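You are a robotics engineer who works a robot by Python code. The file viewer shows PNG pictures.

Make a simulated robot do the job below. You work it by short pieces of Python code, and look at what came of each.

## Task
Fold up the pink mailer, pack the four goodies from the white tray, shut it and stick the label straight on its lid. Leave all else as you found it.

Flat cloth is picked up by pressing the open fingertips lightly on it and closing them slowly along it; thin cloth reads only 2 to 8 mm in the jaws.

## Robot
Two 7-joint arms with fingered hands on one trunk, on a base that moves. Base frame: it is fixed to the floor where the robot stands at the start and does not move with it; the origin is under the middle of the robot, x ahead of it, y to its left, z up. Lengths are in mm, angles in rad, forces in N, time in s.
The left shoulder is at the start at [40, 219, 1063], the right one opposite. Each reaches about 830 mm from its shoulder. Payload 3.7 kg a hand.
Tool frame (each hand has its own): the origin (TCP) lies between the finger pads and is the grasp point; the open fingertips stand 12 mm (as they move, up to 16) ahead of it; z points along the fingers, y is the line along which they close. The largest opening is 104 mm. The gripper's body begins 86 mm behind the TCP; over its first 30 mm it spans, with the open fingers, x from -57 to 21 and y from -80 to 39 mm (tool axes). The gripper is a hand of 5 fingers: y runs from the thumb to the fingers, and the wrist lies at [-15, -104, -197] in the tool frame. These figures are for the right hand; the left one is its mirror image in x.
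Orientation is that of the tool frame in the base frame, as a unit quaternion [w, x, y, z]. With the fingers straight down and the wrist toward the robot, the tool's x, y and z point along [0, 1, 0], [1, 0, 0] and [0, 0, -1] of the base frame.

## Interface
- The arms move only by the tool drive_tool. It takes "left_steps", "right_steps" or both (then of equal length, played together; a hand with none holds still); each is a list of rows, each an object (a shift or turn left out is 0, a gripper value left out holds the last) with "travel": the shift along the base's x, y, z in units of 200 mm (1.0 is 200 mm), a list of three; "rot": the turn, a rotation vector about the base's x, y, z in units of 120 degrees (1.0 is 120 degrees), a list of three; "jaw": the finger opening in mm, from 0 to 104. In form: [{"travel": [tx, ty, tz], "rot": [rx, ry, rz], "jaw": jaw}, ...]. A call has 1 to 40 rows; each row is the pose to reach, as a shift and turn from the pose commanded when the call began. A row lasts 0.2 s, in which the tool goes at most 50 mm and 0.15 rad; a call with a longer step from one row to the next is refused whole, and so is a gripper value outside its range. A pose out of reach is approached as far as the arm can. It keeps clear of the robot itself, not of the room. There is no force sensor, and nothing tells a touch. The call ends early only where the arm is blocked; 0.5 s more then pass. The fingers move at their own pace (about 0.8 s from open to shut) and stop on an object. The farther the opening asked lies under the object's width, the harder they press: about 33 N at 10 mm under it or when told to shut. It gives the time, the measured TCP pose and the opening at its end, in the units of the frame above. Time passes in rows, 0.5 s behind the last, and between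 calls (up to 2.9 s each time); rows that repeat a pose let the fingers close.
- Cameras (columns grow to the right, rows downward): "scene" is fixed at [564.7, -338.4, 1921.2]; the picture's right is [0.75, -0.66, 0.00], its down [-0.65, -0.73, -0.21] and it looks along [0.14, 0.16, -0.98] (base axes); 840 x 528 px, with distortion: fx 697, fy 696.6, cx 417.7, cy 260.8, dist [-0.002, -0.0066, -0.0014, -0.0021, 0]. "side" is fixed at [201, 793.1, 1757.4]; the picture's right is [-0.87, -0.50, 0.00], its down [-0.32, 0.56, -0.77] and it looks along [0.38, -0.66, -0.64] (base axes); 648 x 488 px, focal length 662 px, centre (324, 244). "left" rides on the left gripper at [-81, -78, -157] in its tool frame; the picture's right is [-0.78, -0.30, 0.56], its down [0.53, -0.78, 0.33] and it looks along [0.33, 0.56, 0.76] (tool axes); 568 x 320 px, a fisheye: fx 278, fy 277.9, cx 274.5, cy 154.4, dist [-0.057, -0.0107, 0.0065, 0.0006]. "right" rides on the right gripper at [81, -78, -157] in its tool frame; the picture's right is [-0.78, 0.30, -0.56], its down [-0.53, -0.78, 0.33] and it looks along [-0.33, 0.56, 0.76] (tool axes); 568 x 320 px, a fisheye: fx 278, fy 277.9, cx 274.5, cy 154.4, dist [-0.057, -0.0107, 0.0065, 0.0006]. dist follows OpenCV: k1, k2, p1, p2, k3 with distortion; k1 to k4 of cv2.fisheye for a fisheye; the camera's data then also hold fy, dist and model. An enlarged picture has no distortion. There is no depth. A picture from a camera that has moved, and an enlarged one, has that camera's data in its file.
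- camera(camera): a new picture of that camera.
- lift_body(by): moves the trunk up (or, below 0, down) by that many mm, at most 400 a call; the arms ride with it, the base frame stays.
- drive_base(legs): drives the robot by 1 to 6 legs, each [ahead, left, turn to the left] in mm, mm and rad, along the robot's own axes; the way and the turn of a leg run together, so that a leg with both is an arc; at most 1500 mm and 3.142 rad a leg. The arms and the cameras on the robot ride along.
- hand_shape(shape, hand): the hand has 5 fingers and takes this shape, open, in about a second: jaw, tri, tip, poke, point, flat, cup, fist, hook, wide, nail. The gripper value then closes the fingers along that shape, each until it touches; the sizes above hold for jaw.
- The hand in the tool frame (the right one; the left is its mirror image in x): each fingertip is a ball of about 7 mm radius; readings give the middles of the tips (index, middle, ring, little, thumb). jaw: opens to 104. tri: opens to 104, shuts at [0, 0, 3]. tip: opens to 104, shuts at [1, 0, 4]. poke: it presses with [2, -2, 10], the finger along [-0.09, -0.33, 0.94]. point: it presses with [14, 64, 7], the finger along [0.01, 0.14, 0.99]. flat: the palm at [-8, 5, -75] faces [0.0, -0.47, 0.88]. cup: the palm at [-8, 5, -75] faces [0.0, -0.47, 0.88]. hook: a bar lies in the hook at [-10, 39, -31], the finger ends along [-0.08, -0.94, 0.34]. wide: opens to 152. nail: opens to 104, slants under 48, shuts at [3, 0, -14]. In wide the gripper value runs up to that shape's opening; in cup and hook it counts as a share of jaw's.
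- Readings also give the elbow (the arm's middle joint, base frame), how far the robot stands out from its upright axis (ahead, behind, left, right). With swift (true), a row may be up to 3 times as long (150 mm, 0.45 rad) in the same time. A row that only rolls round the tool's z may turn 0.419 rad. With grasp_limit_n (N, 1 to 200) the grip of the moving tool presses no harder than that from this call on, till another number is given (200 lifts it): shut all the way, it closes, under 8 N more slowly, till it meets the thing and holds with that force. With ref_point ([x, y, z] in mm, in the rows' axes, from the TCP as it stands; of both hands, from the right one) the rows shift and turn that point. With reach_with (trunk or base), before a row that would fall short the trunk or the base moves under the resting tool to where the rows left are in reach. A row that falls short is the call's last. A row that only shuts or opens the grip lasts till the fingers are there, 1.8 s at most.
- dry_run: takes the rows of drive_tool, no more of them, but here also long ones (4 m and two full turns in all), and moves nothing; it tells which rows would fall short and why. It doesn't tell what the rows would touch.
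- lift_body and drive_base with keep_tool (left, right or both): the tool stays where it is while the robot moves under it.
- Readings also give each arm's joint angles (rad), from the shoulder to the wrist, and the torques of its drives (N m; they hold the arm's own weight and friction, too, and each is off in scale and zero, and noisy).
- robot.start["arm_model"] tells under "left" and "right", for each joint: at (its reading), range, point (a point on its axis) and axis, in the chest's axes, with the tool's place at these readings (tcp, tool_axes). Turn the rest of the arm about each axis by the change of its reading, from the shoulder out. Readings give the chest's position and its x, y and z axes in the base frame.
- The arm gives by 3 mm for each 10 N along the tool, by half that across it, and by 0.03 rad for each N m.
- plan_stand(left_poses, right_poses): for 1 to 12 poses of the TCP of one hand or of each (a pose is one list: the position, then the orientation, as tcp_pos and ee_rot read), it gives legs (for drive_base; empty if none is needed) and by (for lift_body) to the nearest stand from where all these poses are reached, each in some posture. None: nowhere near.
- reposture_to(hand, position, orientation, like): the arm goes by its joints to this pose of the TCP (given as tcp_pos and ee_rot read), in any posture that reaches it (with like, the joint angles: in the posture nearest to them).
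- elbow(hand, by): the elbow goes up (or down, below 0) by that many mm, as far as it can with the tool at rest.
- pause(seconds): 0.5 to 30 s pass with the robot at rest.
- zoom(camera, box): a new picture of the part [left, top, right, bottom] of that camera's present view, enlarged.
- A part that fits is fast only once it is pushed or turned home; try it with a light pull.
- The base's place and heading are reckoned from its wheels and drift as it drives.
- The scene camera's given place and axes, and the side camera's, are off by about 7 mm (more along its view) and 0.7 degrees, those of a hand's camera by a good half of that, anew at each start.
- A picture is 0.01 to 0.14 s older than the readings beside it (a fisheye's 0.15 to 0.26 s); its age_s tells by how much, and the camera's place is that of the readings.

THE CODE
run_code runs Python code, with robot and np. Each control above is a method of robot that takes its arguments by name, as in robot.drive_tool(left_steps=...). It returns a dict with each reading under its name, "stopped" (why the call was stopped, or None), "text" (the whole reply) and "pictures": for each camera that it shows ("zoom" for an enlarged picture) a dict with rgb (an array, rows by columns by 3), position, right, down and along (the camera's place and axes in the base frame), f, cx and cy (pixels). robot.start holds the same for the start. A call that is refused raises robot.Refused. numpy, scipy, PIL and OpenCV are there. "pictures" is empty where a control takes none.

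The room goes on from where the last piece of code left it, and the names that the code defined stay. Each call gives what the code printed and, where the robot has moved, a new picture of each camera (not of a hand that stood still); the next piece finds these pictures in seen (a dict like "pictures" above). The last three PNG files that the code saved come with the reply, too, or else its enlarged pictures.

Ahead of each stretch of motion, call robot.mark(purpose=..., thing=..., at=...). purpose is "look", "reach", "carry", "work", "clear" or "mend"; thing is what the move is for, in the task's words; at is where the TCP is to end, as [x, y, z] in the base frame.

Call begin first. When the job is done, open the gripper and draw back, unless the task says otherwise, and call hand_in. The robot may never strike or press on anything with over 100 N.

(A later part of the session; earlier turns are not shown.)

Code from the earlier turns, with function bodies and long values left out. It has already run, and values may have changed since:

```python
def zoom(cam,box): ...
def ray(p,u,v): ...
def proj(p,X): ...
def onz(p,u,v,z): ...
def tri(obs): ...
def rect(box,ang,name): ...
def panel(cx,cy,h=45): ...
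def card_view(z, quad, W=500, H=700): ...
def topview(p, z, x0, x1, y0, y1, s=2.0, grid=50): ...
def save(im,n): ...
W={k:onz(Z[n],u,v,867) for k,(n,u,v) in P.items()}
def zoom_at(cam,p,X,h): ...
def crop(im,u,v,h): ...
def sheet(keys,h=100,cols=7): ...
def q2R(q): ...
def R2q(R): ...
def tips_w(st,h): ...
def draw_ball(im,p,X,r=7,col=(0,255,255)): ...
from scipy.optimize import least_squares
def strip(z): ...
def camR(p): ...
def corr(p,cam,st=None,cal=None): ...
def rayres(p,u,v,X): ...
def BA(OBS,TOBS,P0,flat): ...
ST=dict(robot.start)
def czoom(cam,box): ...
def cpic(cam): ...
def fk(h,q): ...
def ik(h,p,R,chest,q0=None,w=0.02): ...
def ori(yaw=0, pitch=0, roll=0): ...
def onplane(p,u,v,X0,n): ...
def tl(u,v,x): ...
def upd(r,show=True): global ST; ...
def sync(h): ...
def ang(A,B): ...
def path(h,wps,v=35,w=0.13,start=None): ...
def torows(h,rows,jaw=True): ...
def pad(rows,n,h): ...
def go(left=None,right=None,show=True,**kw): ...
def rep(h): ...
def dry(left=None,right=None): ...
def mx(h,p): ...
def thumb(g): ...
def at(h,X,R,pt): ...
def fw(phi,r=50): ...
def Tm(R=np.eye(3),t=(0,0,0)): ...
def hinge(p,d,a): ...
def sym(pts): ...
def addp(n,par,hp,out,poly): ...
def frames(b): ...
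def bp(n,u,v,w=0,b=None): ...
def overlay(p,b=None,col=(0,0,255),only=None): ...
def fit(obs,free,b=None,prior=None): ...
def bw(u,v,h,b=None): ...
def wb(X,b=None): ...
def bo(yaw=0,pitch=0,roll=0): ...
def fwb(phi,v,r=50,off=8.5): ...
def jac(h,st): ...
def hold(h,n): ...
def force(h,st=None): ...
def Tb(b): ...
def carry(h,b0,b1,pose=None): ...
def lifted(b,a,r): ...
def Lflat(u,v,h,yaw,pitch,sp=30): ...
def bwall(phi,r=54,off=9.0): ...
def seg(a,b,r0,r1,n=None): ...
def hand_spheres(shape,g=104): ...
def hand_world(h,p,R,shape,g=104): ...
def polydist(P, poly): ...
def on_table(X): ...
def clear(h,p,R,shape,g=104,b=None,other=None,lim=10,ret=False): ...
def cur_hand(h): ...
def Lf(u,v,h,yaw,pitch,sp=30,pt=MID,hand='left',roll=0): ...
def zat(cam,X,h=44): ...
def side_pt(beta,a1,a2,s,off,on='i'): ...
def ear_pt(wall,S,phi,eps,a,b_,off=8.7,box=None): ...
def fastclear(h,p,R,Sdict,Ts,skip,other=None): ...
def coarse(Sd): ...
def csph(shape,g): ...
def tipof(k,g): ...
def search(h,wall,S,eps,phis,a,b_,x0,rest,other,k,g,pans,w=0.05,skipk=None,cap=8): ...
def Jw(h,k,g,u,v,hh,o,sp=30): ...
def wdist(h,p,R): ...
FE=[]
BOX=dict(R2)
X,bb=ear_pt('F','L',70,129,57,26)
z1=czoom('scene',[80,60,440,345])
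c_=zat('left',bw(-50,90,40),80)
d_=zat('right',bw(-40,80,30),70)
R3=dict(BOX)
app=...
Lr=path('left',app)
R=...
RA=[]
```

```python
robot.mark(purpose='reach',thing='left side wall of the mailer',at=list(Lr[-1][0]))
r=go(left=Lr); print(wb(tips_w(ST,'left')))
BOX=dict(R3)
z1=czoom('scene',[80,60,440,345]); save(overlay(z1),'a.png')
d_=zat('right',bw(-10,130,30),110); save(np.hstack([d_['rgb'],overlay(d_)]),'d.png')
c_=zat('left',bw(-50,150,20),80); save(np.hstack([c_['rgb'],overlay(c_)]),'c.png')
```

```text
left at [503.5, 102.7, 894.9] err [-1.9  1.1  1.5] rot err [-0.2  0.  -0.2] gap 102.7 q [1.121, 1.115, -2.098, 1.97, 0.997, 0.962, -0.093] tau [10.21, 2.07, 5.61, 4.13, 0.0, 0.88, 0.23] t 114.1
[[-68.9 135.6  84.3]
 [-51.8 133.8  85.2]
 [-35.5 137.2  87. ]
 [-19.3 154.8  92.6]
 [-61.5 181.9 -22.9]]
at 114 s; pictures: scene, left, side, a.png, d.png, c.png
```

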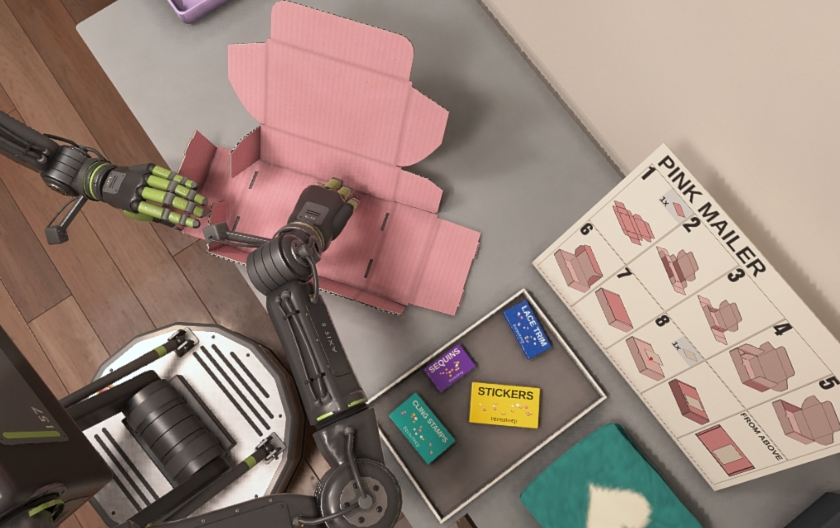

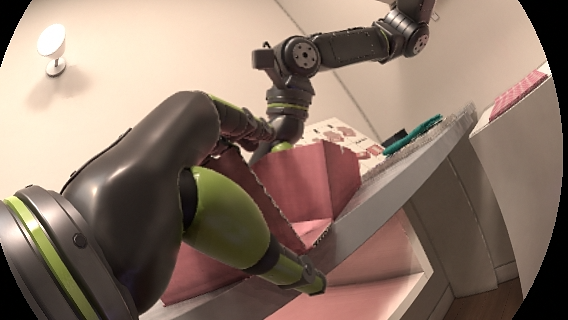

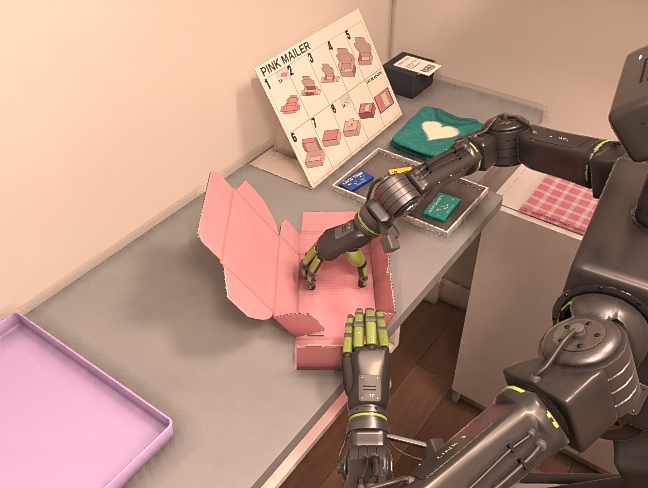

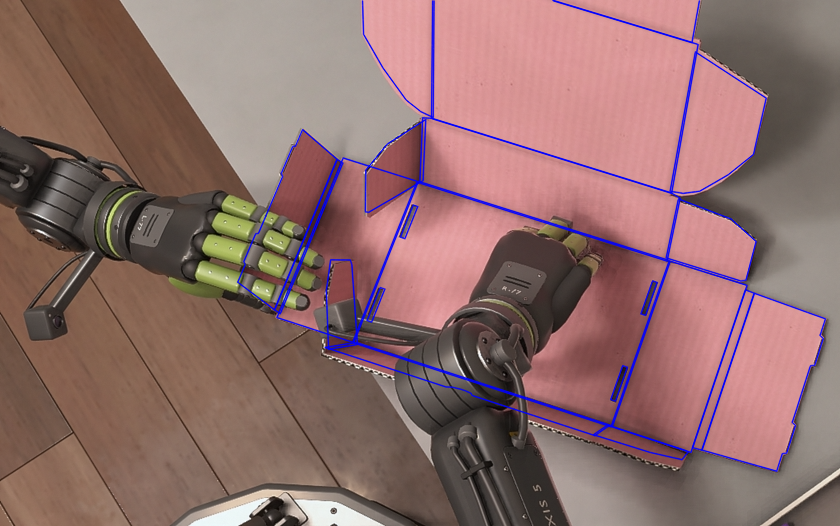

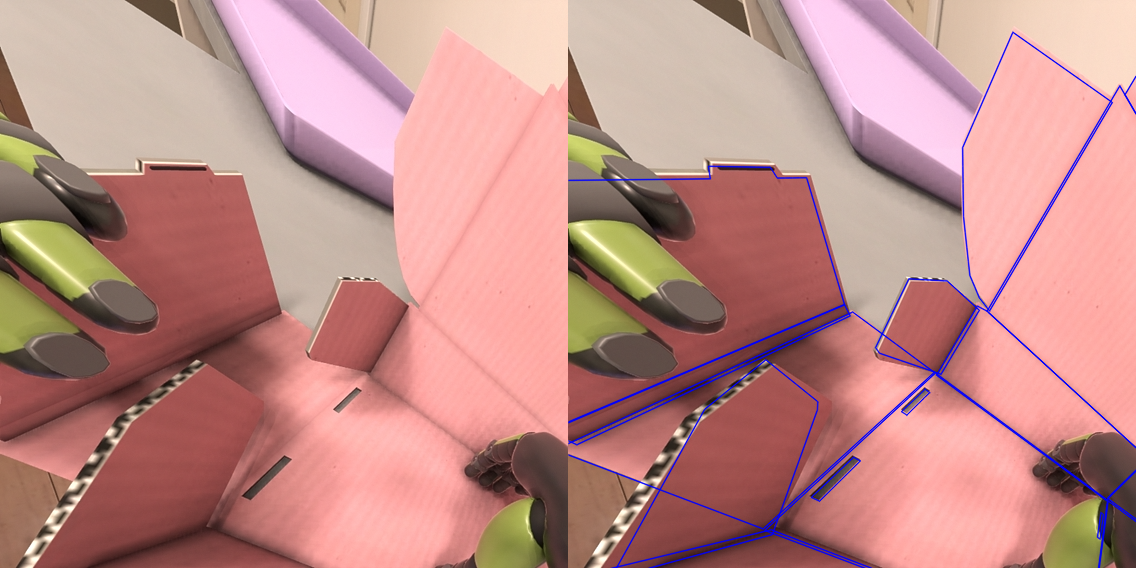

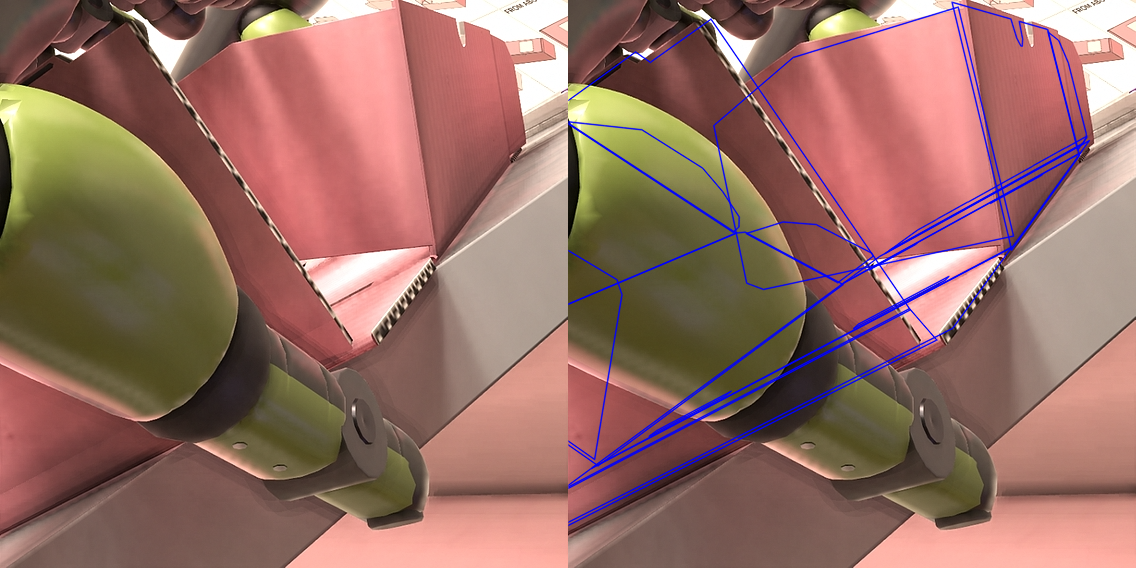

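```python
print(BOX)
for h in ('left','right'): rep(h)
print(len(RA))
for w in RA: print(np.round(wb(w[0]),1), w[2], w[3])
p=cpic('scene'); save(overlay(p),'s.png')
p2=cpic('side'); save(overlay(p2),'d.png')
```

```text
{'F': 72, 'B': 53.5, 'lid': 5, 'tuck': 0.0, 'eFL': 70, 'eBL': 73, 'oL': 0.0, 'sL': 68, 'iL': 13, 'dL': 0, 'eFR': 0.0, 'eBR': 0.0, 'oR': 0.0, 'sR': 0.0, 'iR': 0.0, 'dR': 0, 'x': 637.8, 'y': -5.1, 'z': 862.3, 'yaw': 30.2, 'pitch': 0, 'roll': 0}
left at [503.5, 102.7, 894.9] err [-1.9  1.1  1.5] rot err [-0.2  0.  -0.2] gap 102.7 q [1.121, 1.115, -2.098, 1.97, 0.997, 0.962, -0.093] tau [10.21, 2.07, 5.61, 4.13, 0.0, 0.88, 0.23] t 114.1
right at [646.0, -21.7, 873.6] err [ 0.9 -0.  12.8] rot err [ 0.3 -0.3  0.1] gap 78.0 q [1.267, 0.522, -1.461, 1.794, 0.834, -1.107, 0.834] tau [5.23, 0.66, -0.78, -0.59, 0.4, -0.91, -0.09] t 114.1
7
[-60.4 152.1  37.9] 104 11
[-57.4 149.4  55.9] 104 11
[-50.5 141.   70.2] 104 11
[-40.6 125.7  84.3] 104 11
[-32.6 106.1  92.8] 104 11
[-28.7  90.4  95.3] 104 11
[-26.7  77.9  94.7] 104 11
at 114 s; pictures: s.png, d.png
```

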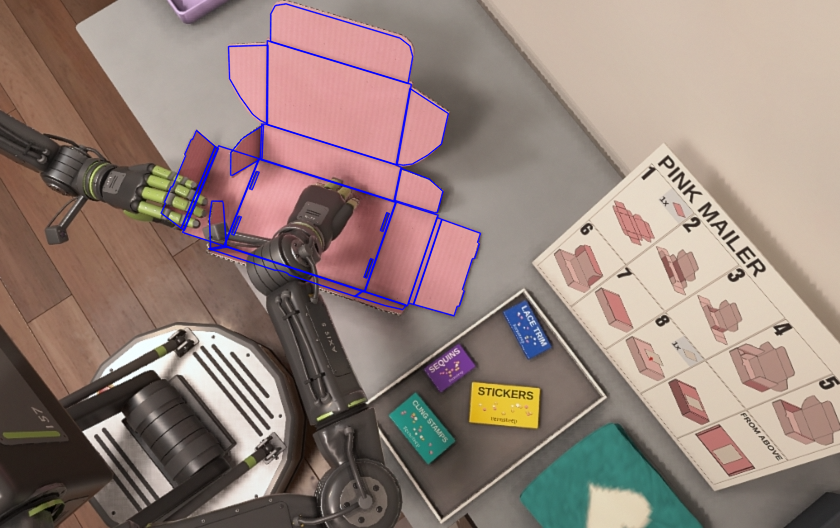

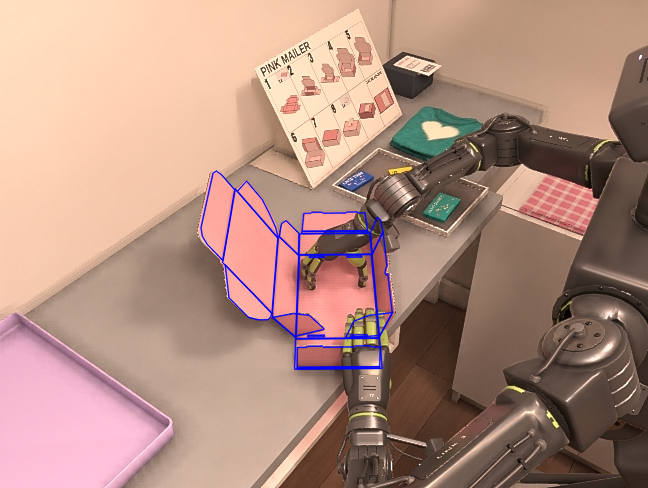

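```python
a=czoom('scene',[130,90,330,290]); save(overlay(a),'a.png')
b=czoom('side',[240,240,440,400]); save(overlay(b),'b.png')
c=cpic('left'); save(overlay(c),'c.png')
```

```text
at 114 s; pictures: a.png, b.png, c.png
```

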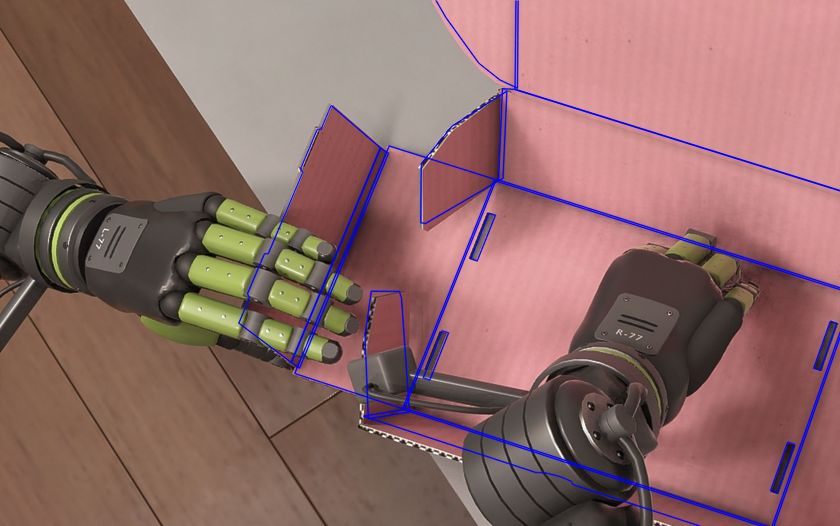

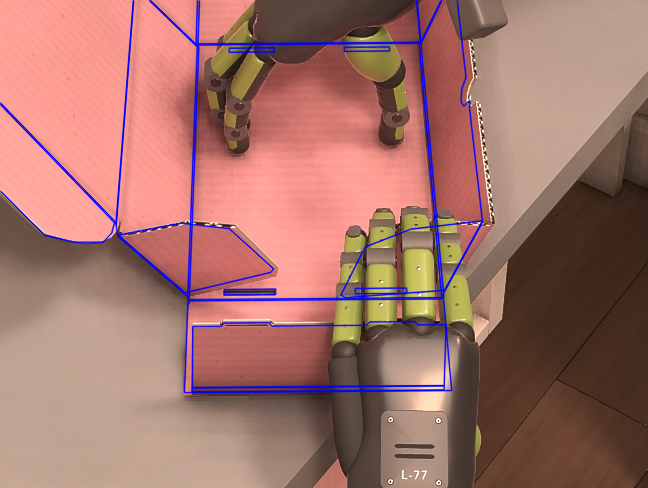

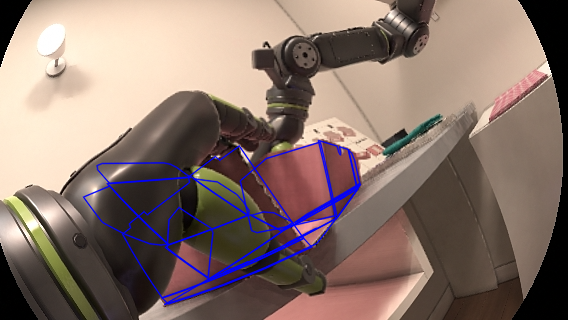

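```python
BOX['F']=68.5; BOX['eFL']=72
rows=path('left',RA); print(len(rows))
robot.mark(purpose='work',thing='pink mailer left side wall',at=[float(x) for x in RA[-1][0]])
r=go(left=rows)
print({k:np.round(wb(v),1) for k,v in tips_w(ST,'left').items()} if isinstance(tips_w(ST,'left'),dict) else np.round([wb(v) for v in tips_w(ST,'left')],1))
b=dict(BOX); b.update(oL=97,eFL=97,eBL=97)
a=czoom('scene',[130,90,330,290]); save(overlay(a,b),'a.png')
bb=czoom('side',[240,200,440,360]); save(overlay(bb,b),'b.png')
```

```text
11
left at [573.7, 48.5, 959.9] err [-1.8 -0.3  2.9] rot err [0.3 0.1 0.1] gap 102.2 q [1.403, 1.058, -1.85, 2.142, 1.765, 0.182, -0.485] tau [13.74, -1.09, 8.47, 2.66, -0.12, 1.34, 0.16] t 116.8
[[-35.3  35.5 135.7]
 [-18.2  33.8 136.2]
 [ -2.   36.6 139.4]
 [ 13.7  51.1 151.6]
 [-27.6 120.6  54.6]]
at 117 s; pictures: scene, left, side, a.png, b.png
```

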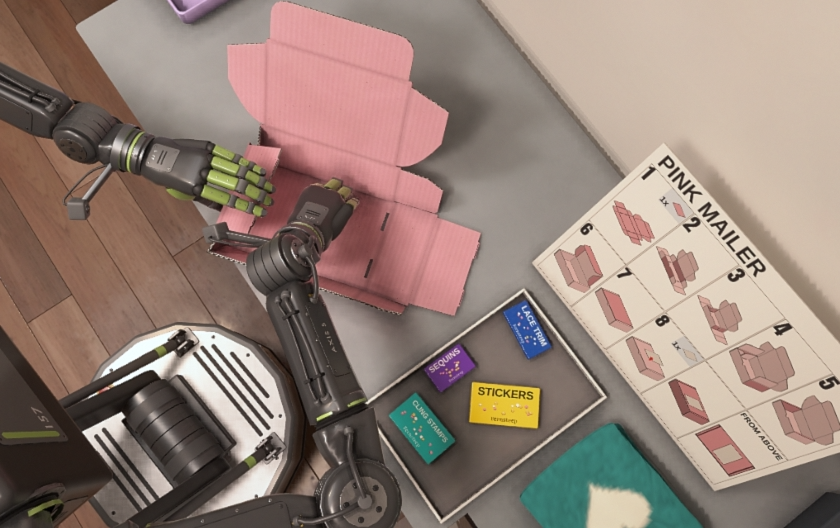

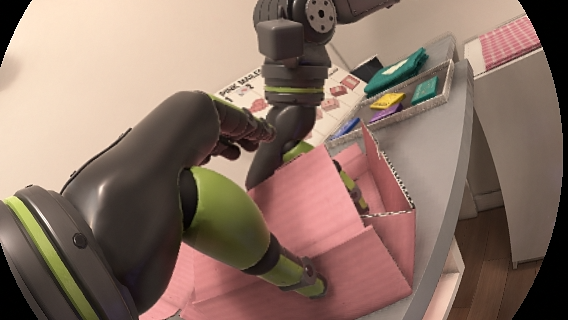

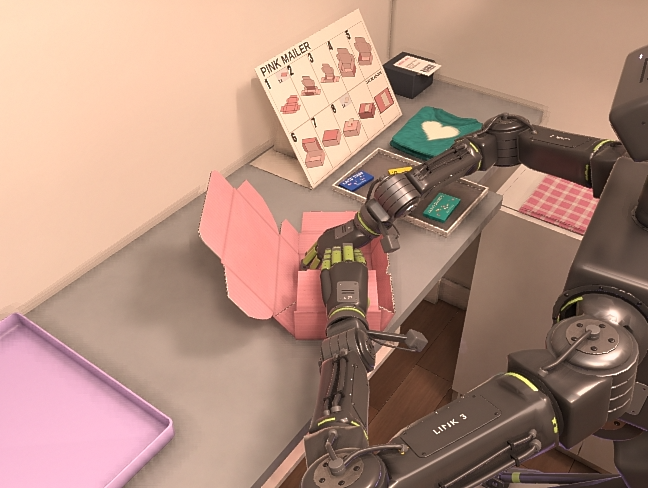

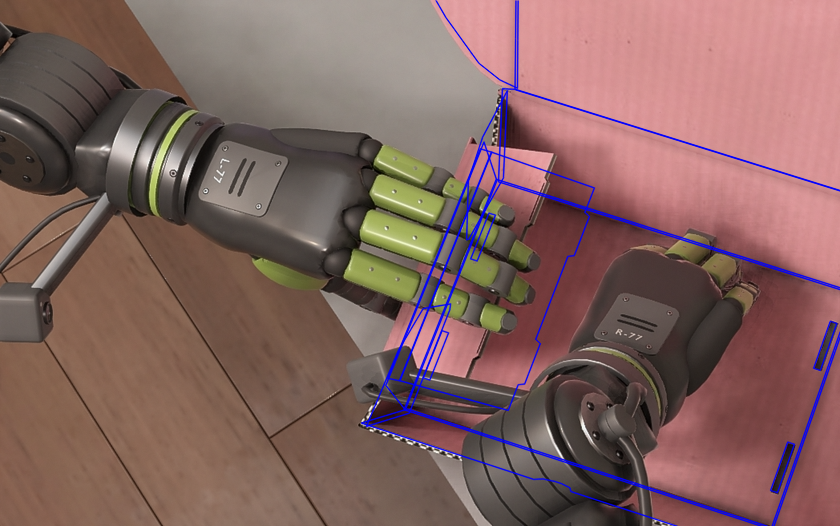

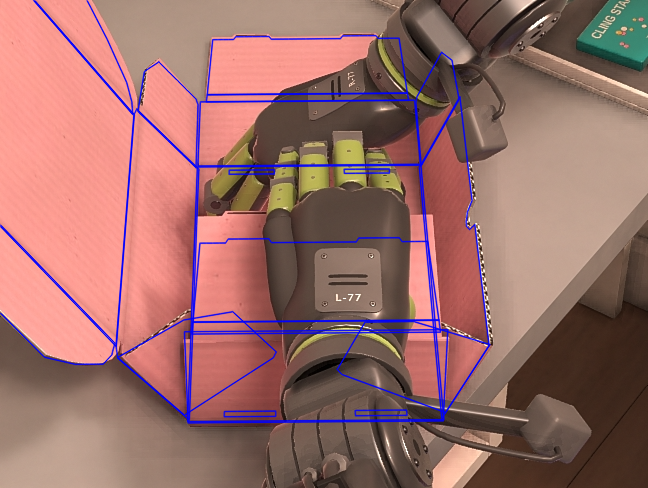

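```python
a=czoom('scene',[180,110,320,270]); save(a['rgb'],'a.png')
bb=czoom('side',[265,250,405,355]); save(bb['rgb'],'b.png')
c=czoom('left',[220,90,460,320]); save(c['rgb'],'c.png')
print(a['rgb'].shape,bb['rgb'].shape,c['rgb'].shape)
```

```text
(526, 840, 3) (488, 648, 3) (568, 568, 3)
at 117 s; pictures: a.png, b.png, c.png
```

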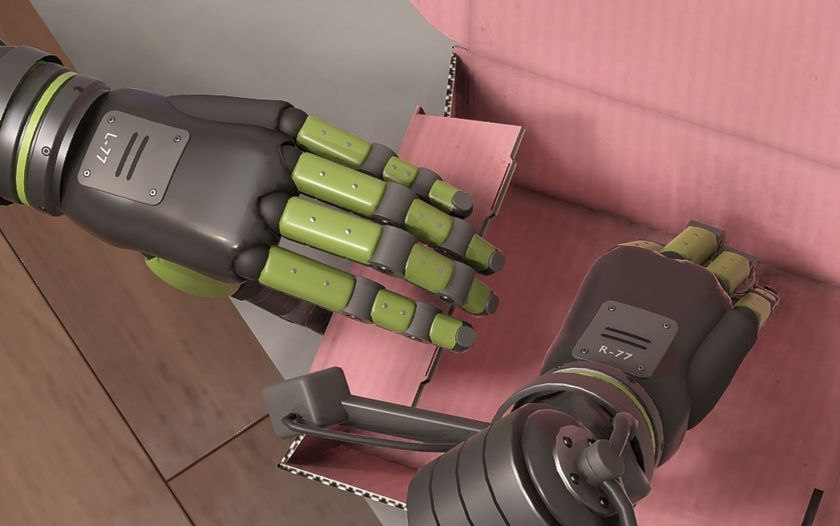

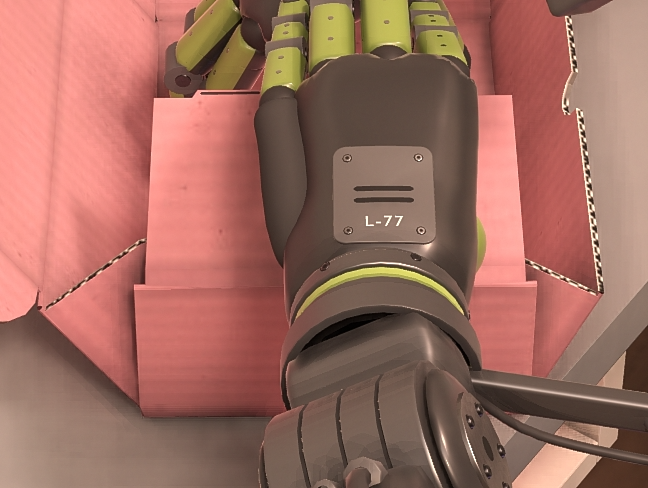

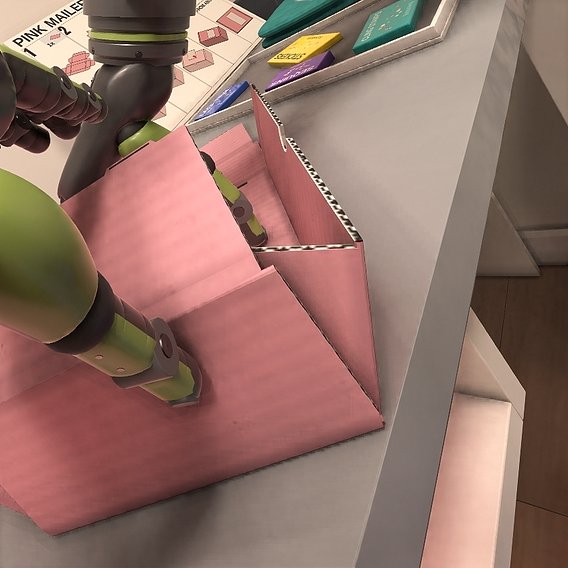

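```python
b0=dict(BOX); b0.update(oL=94,eFL=92,eBL=92,sL=50,iL=5)
obs=[(a,524,128,'iL',(68.4,257.2)),(a,418,106,'oL',(75.7,185)),(a,453,48,'B',(142.3,113.3)),(a,279,466,'F',(-142.4,113.5)),
(bb,153,98,'iL',(68.4,257.2)),(bb,512,95,'iL',(-68.4,257.2)),(bb,134,285,'oL',(75.7,185)),(bb,537,281,'oL',(-75.7,185)),(bb,141,416,'oL',(75.7,116)),(bb,602,294,'F',(-142.4,113.5)),(bb,43,308,'B',(142.3,113.3)),
(c,186,126,'iL',(-68.4,257.2)),(c,273,266,'oL',(-75.7,185)),(c,385,427,'oL',(-75.7,116)),(c,363,242,'F',(-142.4,113.5)),(c,252,85,'F',(-142.4,-113.5)),(c,53,534,'oL',(75.7,116))]
res=fit(obs,['x','y','yaw','F','B','oL','sL','iL'],b=b0); print(res)
```

```text
{'x': np.float64(638.5), 'y': np.float64(-4.2), 'yaw': np.float64(30.5), 'F': np.float64(67.4), 'B': np.float64(57.6), 'oL': np.float64(92.1), 'sL': np.float64(55.4), 'iL': np.float64(-0.8)} res [1.4 1.1 0.9 1.  1.1 1.5 0.6 1.2 1.7 1.2 0.7 0.9 2.1 3.5 1.6 3.2 1.2]
{'F': np.float64(67.39596807679406), 'B': np.float64(57.61162899206058), 'lid': 5, 'tuck': 0.0, 'eFL': 92, 'eBL': 92, 'oL': np.float64(92.10083035987196), 'sL': np.float64(55.3974713195472), 'iL': np.float64(-0.825933355020975), 'dL': 0, 'eFR': 0.0, 'eBR': 0.0, 'oR': 0.0, 'sR': 0.0, 'iR': 0.0, 'dR': 0, 'x': np.float64(638.4507166150644), 'y': np.float64(-4.220358714077159), 'z': 862.3, 'yaw': np.float64(30.486028614077746), 'pitch': 0, 'roll': 0}
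at 117 s; pictures: none, as the robot has not moved
```

```python
BOX.update({k:float(res[k]) for k in ['x','y','yaw','F','B','oL','sL','iL']}); BOX['eFL']=95; BOX['eBL']=95
print(side_pt(92,55,0,45,8.5,'i'), side_pt(92,55,0,45,-8.5,'i'), side_pt(92,55,0,50,8.5,'o'))
for g in (104,80,60,40,20,10): print(g,[np.round(tipof(k,g),1).tolist() for k in 'imrlt'])
print([ (k,np.round(wb(v),1).tolist()) for k,v in zip('imrlt',tips_w(ST,'left'))])
print(np.round(wb(bp('iL',0,257.2)),1),np.round(wb(bp('iL',0,193)),1),np.round(wb(bp('oL',0,185)),1))
for n,pts in (('eBL',[(137.5,158.3),(123.5,183),(141,112)]),('eFL',[(-137.5,158.3),(-124.3,183),(-141,112)])):
    print(n,[np.round(wb(bp(n,*q)),1).tolist() for q in pts])
print(ST.keys())
```

```text
[ 73.1 103.4] [63.8 89.1] [122.   49.1]
104 [[6.5, 58.0, 3.2], [-11.0, 58.5, 4.0], [-28.0, 59.0, 0.0], [-43.0, 57.0, -19.0], [0.0, -59.0, 2.0]]
80 [[6.4, 46.2, 3.4], [-11.0, 46.6, 4.0], [-27.8, 47.2, 0.0], [-42.8, 46.2, -17.4], [0.0, -47.2, 2.2]]
60 [[6.3, 36.4, 3.5], [-11.0, 36.7, 4.0], [-27.6, 37.4, 0.0], [-42.6, 37.1, -16.0], [0.0, -37.4, 2.4]]
40 [[6.2, 26.6, 3.7], [-11.0, 26.8, 4.0], [-27.4, 27.6, 0.0], [-42.4, 28.1, -14.7], [0.0, -27.6, 2.6]]
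20 [[6.1, 16.8, 3.8], [-11.0, 16.9, 4.0], [-27.2, 17.8, 0.0], [-42.2, 19.0, -13.3], [0.0, -17.8, 2.8]]
10 [[6.0, 11.9, 3.9], [-11.0, 12.0, 4.0], [-27.1, 12.9, 0.0], [-42.1, 14.5, -12.7], [0.0, -12.9, 2.9]]
[('i', [-36.2, 35.2, 135.7]), ('m', [-19.0, 33.5, 136.2]), ('r', [-2.8, 36.2, 139.4]), ('l', [12.9, 50.6, 151.6]), ('t', [-28.1, 120.3, 54.6])]
[ -0.   52.1 105.7] [ -0.  105.4  70.6] [ -0.  111.6  67.3]
eBL [[69.7, 106.1, 74.9], [41.6, 104.0, 76.3], [110.2, 110.1, 53.3]]
eFL [[-56.8, 106.1, 72.8], [-29.2, 104.0, 70.1], [-100.5, 110.1, 58.4]]
dict_keys(['stopped', 't', 'left_tcp_pos', 'left_ee_rot', 'left_finger_gap', 'left_shape', 'left_fingertips', 'left_joint angles', 'left_joint torques', 'left_elbow', 'right_tcp_pos', 'right_ee_rot', 'right_finger_gap', 'right_shape', 'right_fingertips', 'right_joint angles', 'right_joint torques', 'right_elbow', "left joints allow a turn about the tool's z of", 'trunk travel left (down, up)', 'robot x, y, heading', 'stands out', 'chest position', 'chest axes'])
at 117 s; pictures: none, as the robot has not moved
```

```python
def two_pt(h,T,Fp,u_t,yaw,side=1):
    # T,Fp: (v,h) of thumb ball and middle ball (left-side coords); returns p,R,g,pitch
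    d=np.array(Fp)-np.array(T); L=np.linalg.norm(d)
    gs=np.arange(0,104.1,0.5); Ls=[np.hypot(*(tipof('m',g)-tipof('t',g))[1:]) for g in gs]
    g=float(np.interp(L,Ls,gs)); e=tipof('m',g)-tipof('t',g)
    pitch=np.degrees(np.arctan2(d[1],-d[0])+np.arctan2(e[2],e[1]))
    R=bo(yaw,pitch); X=bw(u_t,side*T[0],T[1])
    return at(h,X,R,tipof('t',g)),R,g,pitch
def rollpose(beta,a1,a2,sf,st,u_t=-26,yaw=-90,offf=8.5,offt=8.0):
    return two_pt('left',side_pt(beta,a1,a2,st,offt,'o'),side_pt(beta,a1,a2,sf,offf,'i'),u_t,yaw)
tab=[(92,55,0,45,54),(92,70,0,45,54),(92,80,10,45,52),(92,90,20,45,50),(92,100,35,45,46),(91,100,60,43,40),(90,92,80,42,34),(90,90,90,42,30)]
for t in tab:
    p,R,g,pi=rollpose(*t); b=dict(BOX); b.update(oL=t[0],sL=t[1],iL=t[2],B=80,F=80)
    print(t,np.round(wb(p),1),round(g,1),round(pi,1),round(wdist('left',p,R)),clear('left',p,R,'jaw',g,b=b,other={'R':cur_hand('right')},lim=12))
W=[(*rollpose(*t)[:3],15) for t in tab]
print(dry(left=path('left',W)))
```

```text
Traceback (most recent call last):
  File "code84", line 14, in <module>
    print(t,np.round(wb(p),1),round(g,1),round(pi,1),round(wdist('left',p,R)),clear('left',p,R,'jaw',g,b=b,other={'R':cur_hand('right')},lim=12))
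                                                                              ~~~~~^^^^^^^^^^^^^^^^^^^^^^^^^^^^^^^^^^^^^^^^^^^^^^^^^^^^^^^^^^^^^
  File "code56", line 42, in clear
    for k2,S2 in other.items(): out.append(((np.linalg.norm(S[:,None,:3]-S2[None,:,:3],axis=-1)-S[:,None,3]-S2[None,:,3]).min(),k,'other '+k2))
                                                                         ~~^^^^^^^^^^^
KeyError: (None, slice(None, None, None), slice(None, 3, None))
at 117 s; pictures: none, as the robot has not moved
```

```python
for t in tab:
    p,R,g,pi=rollpose(*t); b=dict(BOX); b.update(oL=t[0],sL=t[1],iL=t[2],B=80,F=80)
    print(t,np.round(wb(p),1),round(g,1),round(pi,1),round(wdist('left',p,R)),clear('left',p,R,'jaw',g,b=b,other=cur_hand('right'),lim=12))
W=[(*rollpose(*t)[:3],15) for t in tab]
print(dry(left=path('left',W)))
```

```text
(92, 55, 0, 45, 54) [-26.   99.4  80.7] 55.5 47.4 331 t/oL:-1 m/iL:0 i/iL:0 r/iL:4 t/eFL:6 t/sL:8
(92, 70, 0, 45, 54) [-26.   94.9  75.3] 54.1 35.8 323 t/oL:-1 m/iL:0 i/iL:0 r/iL:4 t/eFL:6 t/sL:7
(92, 80, 10, 45, 52) [-26.   91.5  66.4] 52.1 22.8 327 t/oL:-1 m/iL:0 i/iL:0 r/iL:4 t/eFL:6 t/sL:6
(92, 90, 20, 45, 50) [-26.   90.9  56.9] 47.9 9.7 342 t/oL:-1 m/iL:0 i/iL:0 r/iL:4 t/sL:5 t/eFL:6
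(92, 100, 35, 45, 46) [-26.   94.2  45.1] 39.5 -5.4 369 t/oL:-1 m/iL:0 i/iL:0 t/sL:2 r/iL:4 t/eFL:6 t/iL:9
(91, 100, 60, 43, 40) [-26.  102.2  36.6] 25.3 -14.2 386 t/oL:-1 t/sL:-0 m/iL:0 i/iL:0 r/iL:3 t/eFL:7 t/iL:8 l/iL:11
(90, 92, 80, 42, 34) [-26.  107.2  33.1] 16.1 -9.2 371 t/oL:-1 i/iL:0 m/iL:0 r/iL:2 t/sL:4 m/eFL:4 i/eFL:6 l/iL:7 r/eBL:8 t/eFL:8 r/eFL:9 l/eBL:9 t/iL:12
(90, 90, 90, 42, 30) [-26.  110.3  30.5] 9.9 -5.4 361 m/eFL:-2 t/oL:-1 i/eFL:-0 i/iL:0 m/iL:0 r/iL:1 l/eBL:2 r/eBL:3 l/iL:4 r/eFL:4 t/iL:7 t/eFL:8 i/oL:8 m/oL:8 t/sL:8 r/oL:9
12 rows: left hand would fall short: row 8, 9, 10, 11, 12 (row 8: joint 3, 5 at its end (1 is at the shoulder); short by 5.0 mm and 0.14 rad; another posture of the arm reaches the last pose; with reach_with the robot looks for a place from which the rows are in reach)
left fingertips at the last pose, as now bent (base frame): [[583.0, 25.0, 885.0], [598.0, 32.0, 884.0], [613.0, 41.0, 888.0], [626.0, 48.0, 907.0], [529.0, 128.0, 898.0]]
{'stopped': None, 'text': 'left hand would fall short: row 8, 9, 10, 11, 12 (row 8: joint 3, 5 at its end (1 is at the shoulder); short by 5.0 mm and 0.14 rad; another posture of the arm reaches the last pose; with reach_with the robot looks for a place from which the rows are in reach)\nleft fingertips at the last pose, as now bent (base frame): [[583.0, 25.0, 885.0], [598.0, 32.0, 884.0], [613.0, 41.0, 888.0], [626.0, 48.0, 907.0], [529.0, 128.0, 898.0]]', 'left hand would fall short': 'row 8, 9, 10, 11, 12 (row 8: joint 3, 5 at its end (1 is at the shoulder); short by 5.0 mm and 0.14 rad; another posture of the arm reaches the last pose; with reach_with the robot looks for a place from which the rows are in reach)', 'left fingertips at the last pose, as now bent (base frame)': [[583.0, 25.0,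 885.0], [598.0, 32.0, 884.0], [613.0, 41.0, 888.0], [626.0, 48.0, 907.0], [529.0, 128.0, 898.0]], 'pictures': {}}
at 117 s; pictures: scene, side
```

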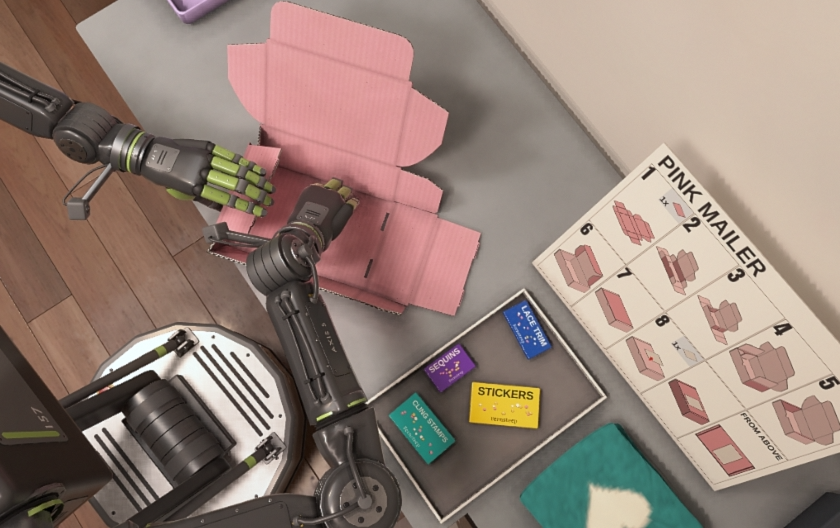

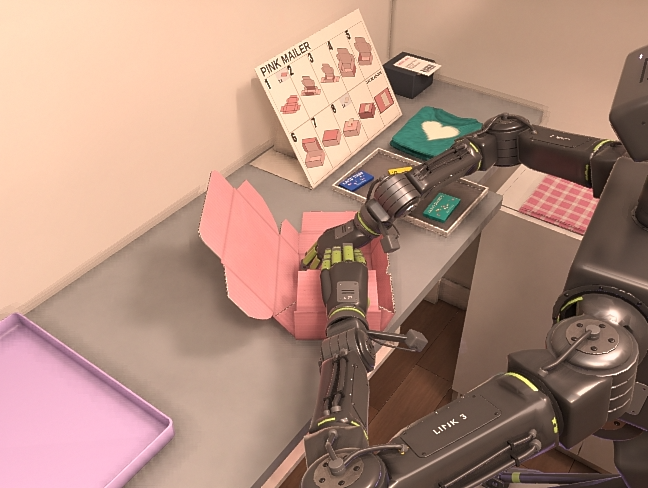

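```python
am=robot.start['arm_model']['left']
print(am.keys() if isinstance(am,dict) else type(am))
J=am['joints'] if isinstance(am,dict) and 'joints' in am else am
try: print([j['range'] for j in J])
except Exception as e: print(am)
print(ST['chest position'],ST['chest axes'],ST['left_elbow'],ST['trunk travel left (down, up)'])
p,R,g,pi=rollpose(*tab[0])
r=ik('left',p,R,np.array(ST['chest position']),np.array(ST['left_joint angles'])); print(r)
```

```text
dict_keys(['at', 'range', 'point', 'axis', 'slides', 'tcp', 'tool_axes'])
{'at': [1.5036, 0.82153, -0.82502, 1.92265, 1.17984, -1.88059, 0.86062], 'range': [[-1.15192, 2.96706], [-0.40143, 2.56563], [-2.56563, 2.56563], [0.03491, 2.51327], [-2.86234, 2.86234], [-2.00713, 2.00713], [-3.00197, 3.00197]], 'point': [[38.3, 150.6, 0.7], [38.3, 219.1, 0.7], [102.9, 288.8, -3.6], [265.5, 441.3, -0.7], [311.4, 384.0, 60.8], [373.4, 240.2, 183.8], [406.6, 240.2, 140.0]], 'axis': [[0.0, -1.0, 0.0], [0.0656, 0.0, 0.9978], [-0.6797, -0.7321, 0.0446], [0.4476, -0.4622, -0.7656], [-0.3113, 0.722, -0.6179], [-0.6045, -0.6521, -0.4576], [-0.6035, 0.0, 0.7973]], 'slides': [False, False, False, False, False, False, False], 'tcp': [478.2, 225.2, -13.2], 'tool_axes': [[-0.0002, 1.0, -0.0001], [1.0, 0.0002, 0.0021], [0.0021, -0.0001, -1.0]]}
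[140.2, 1.7, 1153.7] [[1.0, -0.0035, 0.0005], [0.0035, 1.0, -0.0011], [-0.0005, 0.0011, 1.0]] [350.8, 485.1, 1120.8] [-390.0, 81.0]
(array([ 1.4,  1.1, -1.9,  2.1,  1.5,  0.3, -0.3]), np.float64(6.41840025978124e-05))
at 117 s; pictures: none, as the robot has not moved
```

```python
AM=robot.start['arm_model']
def fkall(h,q):
    m=AM[h]; T=np.eye(4); pts=[]
    from scipy.spatial.transform import Rotation as Rot
    for i in range(7):
        a=np.array(m['axis'][i]); a=a/np.linalg.norm(a); P=np.array(m['point'][i])
        pts.append((T@np.r_[P,1])[:3])
        Ri=Rot.from_rotvec(a*(q[i]-m['at'][i])).as_matrix(); Ti=np.eye(4); Ti[:3,:3]=Ri; Ti[:3,3]=P-Ri@P
        T=T@Ti
    return (T@np.r_[m['tcp'],1])[:3], T[:3,:3]@np.array(m['tool_axes']).T, np.array(pts)
from scipy.spatial.transform import Rotation as Rot
def ikq3(h,p,R,q3,q0,chest=None):
    chest=np.array(ST['chest position']) if chest is None else chest
    def f(x):
        q=np.r_[x[:2],q3,x[2:]]; P,Rr,_=fkall(h,q)
        return np.r_[(P+chest-p)/100,Rot.from_matrix(Rr@R.T).as_rotvec()]
    s=least_squares(f,np.r_[q0[:2],q0[3:]]); q=np.r_[s.x[:2],q3,s.x[2:]]
    return q,np.linalg.norm(s.fun),fkall(h,q)[2][3]+chest
q0=np.array(ST['left_joint angles'])
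print(fkall('left',q0)[0]+ST['chest position'],ST['left_tcp_pos'])
for t in [tab[0],tab[1],tab[2],tab[3],tab[5],tab[7]]:
    p,R,g,pi=rollpose(*t); print(t,round(pi))
    q=q0.copy()
    for q3 in [-2.3,-2.0,-1.8,-1.6,-1.4,-1.2,-1.0,-0.8]:
        q,e,el=ikq3('left',p,R,q3,q0 if q3==-2.3 else q)
        qq=q.copy()
        if qq[5]<0: qq[4]+=np.pi; qq[5]*=-1; qq[6]+=np.pi
        qq[[4,6]]=(qq[[4,6]]+np.pi)%(2*np.pi)-np.pi
        print('   ',np.round(qq,2).tolist(),round(e,3),np.round(el))
```

```text
[571.7  50.6 959.3] [573.7, 48.5, 959.9]
(92, 55, 0, 45, 54) 47
    [1.68, 1.01, -2.3, 2.13, 1.58, 0.49, -0.27] 0.0 [ 360.  481. 1161.]
    [1.44, 1.09, -2.0, 2.13, 1.49, 0.33, -0.26] 0.0 [ 339.  493. 1125.]
    [1.27, 1.11, -1.8, 2.13, 1.42, 0.25, -0.23] 0.0 [ 328.  497. 1104.]
    [1.1, 1.12, -1.6, 2.13, 1.3, 0.17, -0.15] 0.0 [ 317.  498. 1084.]
    [0.94, 1.12, -1.4, 2.13, 1.03, 0.1, 0.09] 0.0 [ 306.  497. 1064.]
    [0.77, 1.1, -1.2, 2.13, -0.05, 0.05, 1.13] 0.0 [ 296.  495. 1044.]
    [0.6, 1.06, -1.0, 2.13, -1.11, 0.11, 2.15] 0.0 [ 284.  489. 1020.]
    [0.45, 0.99, -0.8, 2.13, -1.38, 0.22, 2.37] 0.0 [271. 479. 994.]
(92, 70, 0, 45, 54) 36
    [1.8, 0.96, -2.3, 2.16, 2.0, 0.27, -0.57] 0.0 [ 370.  472. 1185.]
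    [1.56, 1.05, -2.0, 2.16, 2.43, 0.13, -1.08] 0.0 [ 353.  486. 1144.]
    [1.39, 1.07, -1.8, 2.16, -3.1, 0.1, -1.88] 0.0 [ 343.  490. 1120.]
    [1.22, 1.09, -1.6, 2.16, -2.42, 0.13, -2.61] 0.0 [ 334.  492. 1097.]
    [1.05, 1.08, -1.4, 2.16, -2.12, 0.2, -2.95] 0.0 [ 325.  491. 1074.]
    [0.88, 1.06, -1.2, 2.16, -1.99, 0.28, -3.13] 0.0 [ 316.  488. 1051.]
    [0.72, 1.01, -1.0, 2.16, -1.92, 0.37, 3.04] 0.0 [ 306.  481. 1025.]
    [0.56, 0.94, -0.8, 2.16, -1.89, 0.48, 2.94] 0.0 [296. 469. 995.]
(92, 80, 10, 45, 52) 23
    [1.91, 0.86, -2.3, 2.14, -3.06, 0.16, -1.62] 0.0 [ 390.  451. 1214.]
    [1.67, 0.95, -2.0, 2.14, -2.31, 0.25, -2.48] 0.0 [ 377.  469. 1166.]
    [1.5, 0.99, -1.8, 2.14, -2.15, 0.34, -2.7] 0.0 [ 369.  474. 1137.]
    [1.33, 1.0, -1.6, 2.14, -2.07, 0.42, -2.84] 0.0 [ 362.  476. 1110.]
    [1.16, 0.99, -1.4, 2.14, -2.02, 0.51, -2.94] 0.0 [ 355.  475. 1083.]
    [1.0, 0.96, -1.2, 2.14, -2.0, 0.61, -3.02] 0.0 [ 347.  471. 1054.]
    [0.83, 0.92, -1.0, 2.14, -1.99, 0.71, -3.1] 0.0 [ 339.  462. 1024.]
    [0.68, 0.84, -0.8, 2.14, -2.0, 0.84, 3.1] 0.0 [330. 447. 990.]
(92, 90, 20, 45, 50) 10
    [1.99, 0.72, -2.3, 2.09, -2.05, 0.27, -2.47] 0.0 [ 411.  418. 1243.]
    [1.75, 0.83, -2.0, 2.09, -1.93, 0.47, -2.71] 0.0 [ 404.  442. 1188.]
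    [1.59, 0.87, -1.8, 2.09, -1.92, 0.59, -2.8] 0.0 [ 399.  450. 1154.]
    [1.42, 0.88, -1.6, 2.09, -1.92, 0.7, -2.87] 0.0 [ 394.  452. 1122.]
    [1.25, 0.87, -1.4, 2.09, -1.94, 0.8, -2.93] 0.0 [ 388.  451. 1090.]
    [1.09, 0.84, -1.2, 2.09, -1.96, 0.92, -2.98] 0.0 [ 382.  445. 1057.]
    [0.93, 0.79, -1.0, 2.09, -1.99, 1.04, -3.05] 0.0 [ 374.  433. 1022.]
    [0.78, 0.7, -0.8, 2.09, -2.04, 1.18, -3.12] 0.0 [366. 413. 984.]
(91, 100, 60, 43, 40) -14
    [2.04, 0.46, -2.3, 1.91, -1.4, 0.59, -2.89] 0.0 [ 444.  348. 1273.]
    [1.81, 0.59, -2.0, 1.91, -1.59, 0.84, -2.86] 0.0 [ 447.  381. 1212.]
    [1.65, 0.63, -1.8, 1.91, -1.67, 0.99, -2.87] 0.0 [ 446.  392. 1172.]
    [1.49, 0.65, -1.6, 1.91, -1.75, 1.13, -2.89] 0.0 [ 443.  396. 1133.]
    [1.33, 0.64, -1.4, 1.91, -1.83, 1.27, -2.93] 0.0 [ 438.  394. 1094.]
    [1.17, 0.6, -1.2, 1.91, -1.91, 1.41, -2.97] 0.0 [ 432.  385. 1055.]
    [1.01, 0.54, -1.0, 1.91, -2.01, 1.55, -3.03] 0.0 [ 423.  368. 1015.]
    [0.87, 0.43, -0.8, 1.91, -2.12, 1.71, -3.12] 0.0 [412. 341. 975.]
(90, 90, 90, 42, 30) -5
    [1.99, 0.6, -2.3, 2.01, -1.66, 0.47, -2.76] 0.0 [ 430.  387. 1254.]
    [1.76, 0.72, -2.0, 2.01, -1.74, 0.7, -2.82] 0.0 [ 426.  416. 1194.]
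    [1.6, 0.76, -1.8, 2.01, -1.79, 0.84, -2.85] 0.0 [ 422.  425. 1158.]
    [1.44, 0.78, -1.6, 2.01, -1.84, 0.96, -2.89] 0.0 [ 417.  429. 1122.]
    [1.27, 0.77, -1.4, 2.01, -1.89, 1.08, -2.94] 0.0 [ 411.  427. 1087.]
    [1.11, 0.73, -1.2, 2.01, -1.94, 1.21, -2.99] 0.0 [ 404.  420. 1051.]
    [0.95, 0.67, -1.0, 2.01, -2.0, 1.34, -3.04] 0.0 [ 395.  405. 1013.]
    [0.8, 0.58, -0.8, 2.01, -2.09, 1.49, -3.12] 0.0 [385. 382. 974.]
at 117 s; pictures: none, as the robot has not moved
```

```python
robot.mark(purpose='work',thing='pink mailer left inner wall',at=[float(x) for x in rollpose(*tab[-1])[0]])
r=robot.elbow(hand='left',by=-48); upd(r); print(ST['left_elbow'])
d=dry(left=path('left',W))
```

```text
left [573.3, 48.6, 959.6] [0.369, 0.895, 0.233, 0.097] gap 100.3 q [1.105, 1.073, -1.496, 2.14, 2.299, 0.037, -1.096]
right [646.0, -21.6, 873.6] [0.003, 0.499, 0.867, 0.005] gap 78.1 q [1.265, 0.522, -1.463, 1.792, 0.833, -1.105, 0.834]
[333.8, 488.9, 1081.9]
12 rows: left hand would fall short: row 8, 9, 10, 11, 12 (row 8: joint 3, 5 at its end (1 is at the shoulder); short by 5.0 mm and 0.14 rad; another posture of the arm reaches the last pose; with reach_with the robot looks for a place from which the rows are in reach)
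left fingertips at the last pose, as now bent (base frame): [[583.0, 25.0, 885.0], [598.0, 32.0, 884.0], [613.0, 41.0, 888.0], [626.0, 48.0, 907.0], [529.0, 128.0, 897.0]]
at 118 s; pictures: scene, side
```

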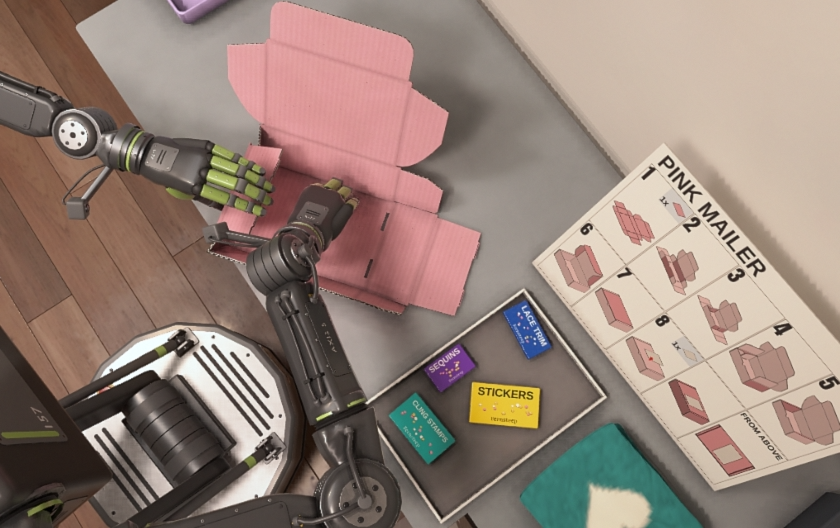

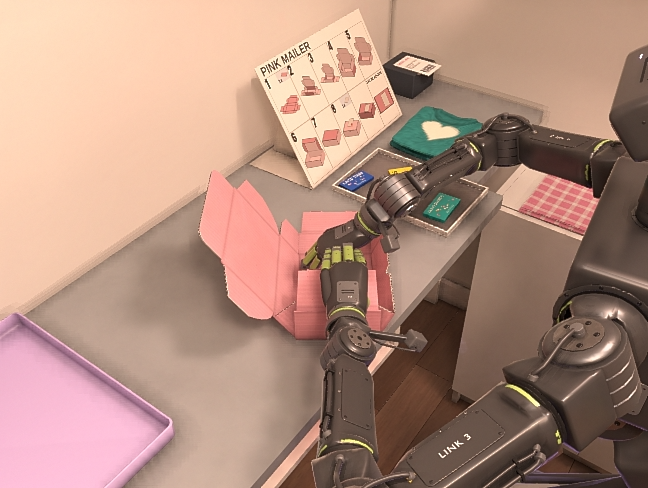

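```python
def dq(left=None,right=None,**kw):
    a={}
    if left is not None: a['left_steps']=torows('left',left)
    if right is not None: a['right_steps']=torows('right',right)
    return robot.dry_run(**a,**kw)['text'].split('\n')[0][:230]
q0=np.array(ST['left_joint angles'])
for dq6 in (-0.1,-0.2):
    q=q0.copy(); q[5]+=dq6; P,Rr,_=fkall('left',q); P0,R0,_=fkall('left',q0)
    print(np.degrees(bo(0,0).T@np.zeros(3)), np.round(np.degrees(Rot.from_euler('z',-BOX['yaw'],degrees=True).apply(Rot.from_matrix(Rr@R0.T).as_rotvec())),1))
T0=bw(-27.6,121,54)
for yaw0,p0,g0 in [(-92,42,90),(-96,42,90),(-100,42,90),(-88,42,90),(-84,42,90),(-80,42,90),(-92,38,104),(-84,38,104),(-100,38,104)]:
    R=bo(yaw0,p0); w0=(at('left',T0,R,tipof('t',g0)),R,g0,15)
    Wv=[w0]+[(*rollpose(*t,yaw=yaw0 if i<2 else -90)[:3],15) for i,t in enumerate(tab)]
    print(yaw0,p0,dq(left=path('left',Wv)))
```

```text
[0. 0. 0.] [ 2.7  0.7 -5. ]
[0. 0. 0.] [  5.3   1.4 -10.1]
-92 42 every row is in reach
-96 42 every row is in reach
-100 42 every row is in reach
-88 42 every row is in reach
-84 42 every row is in reach
-80 42 every row is in reach
-92 38 every row is in reach
-84 38 every row is in reach
-100 38 every row is in reach
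at 118 s; pictures: scene, side
```

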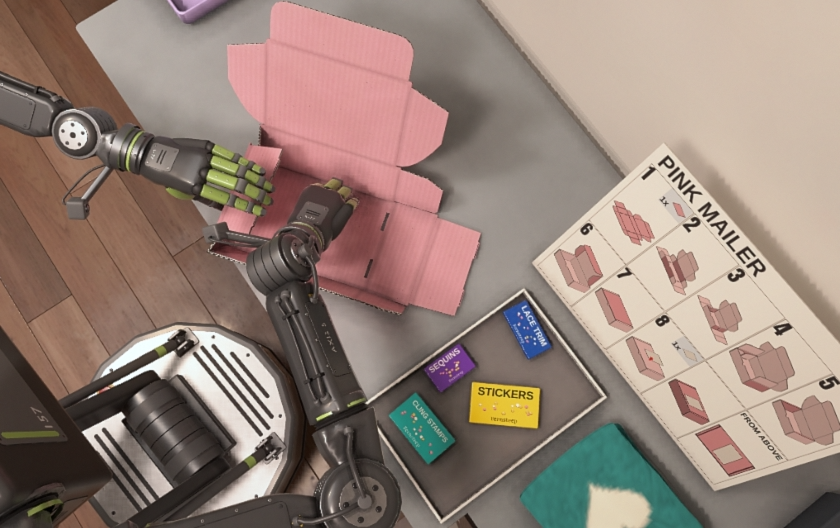

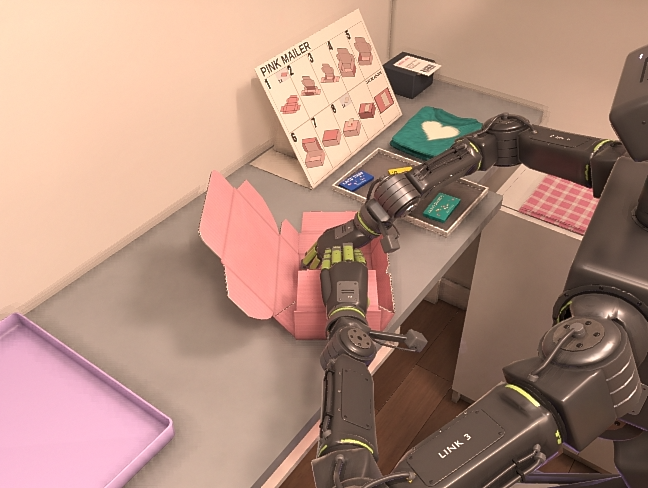

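```python
R=bo(-90,42.5); w0=(at('left',bw(-27,121.3,54),R,tipof('t',90)),R,90,6)
W1=[w0,(*rollpose(92,55,0,45,54)[:3],7),(*rollpose(92,69,0,45,54)[:3],5)]
rows=path('left',W1); print(len(rows), dq(left=rows))
r=go(left=rows)
print([ (k,np.round(wb(v),1).tolist()) for k,v in zip('imrlt',tips_w(ST,'left'))])
a=czoom('scene',[180,110,320,270]); save(a['rgb'],'a.png')
bb=czoom('side',[265,250,405,355]); save(bb['rgb'],'b.png')
c=czoom('left',[220,90,460,320]); save(c['rgb'],'c.png')
```

```text
15 every row is in reach
left at [526.6, 79.6, 955.0] err [-7.3 -3.3 12. ] rot err [-1.2 -0.6 -0.3] gap 58.2 q [0.654, 0.552, -0.658, 1.326, 2.553, -1.707, -2.061] tau [8.99, 6.88, 2.16, -2.87, -4.34, 1.87, 0.19] t 121.9
[('i', [-80.8, 136.5, 115.1]), ('m', [-71.6, 124.6, 122.9]), ('r', [-61.0, 115.7, 133.3]), ('l', [-48.2, 114.2, 148.6]), ('t', [-42.0, 123.5, 78.8])]
at 122 s; pictures: scene, left, side, a.png, b.png, c.png
```

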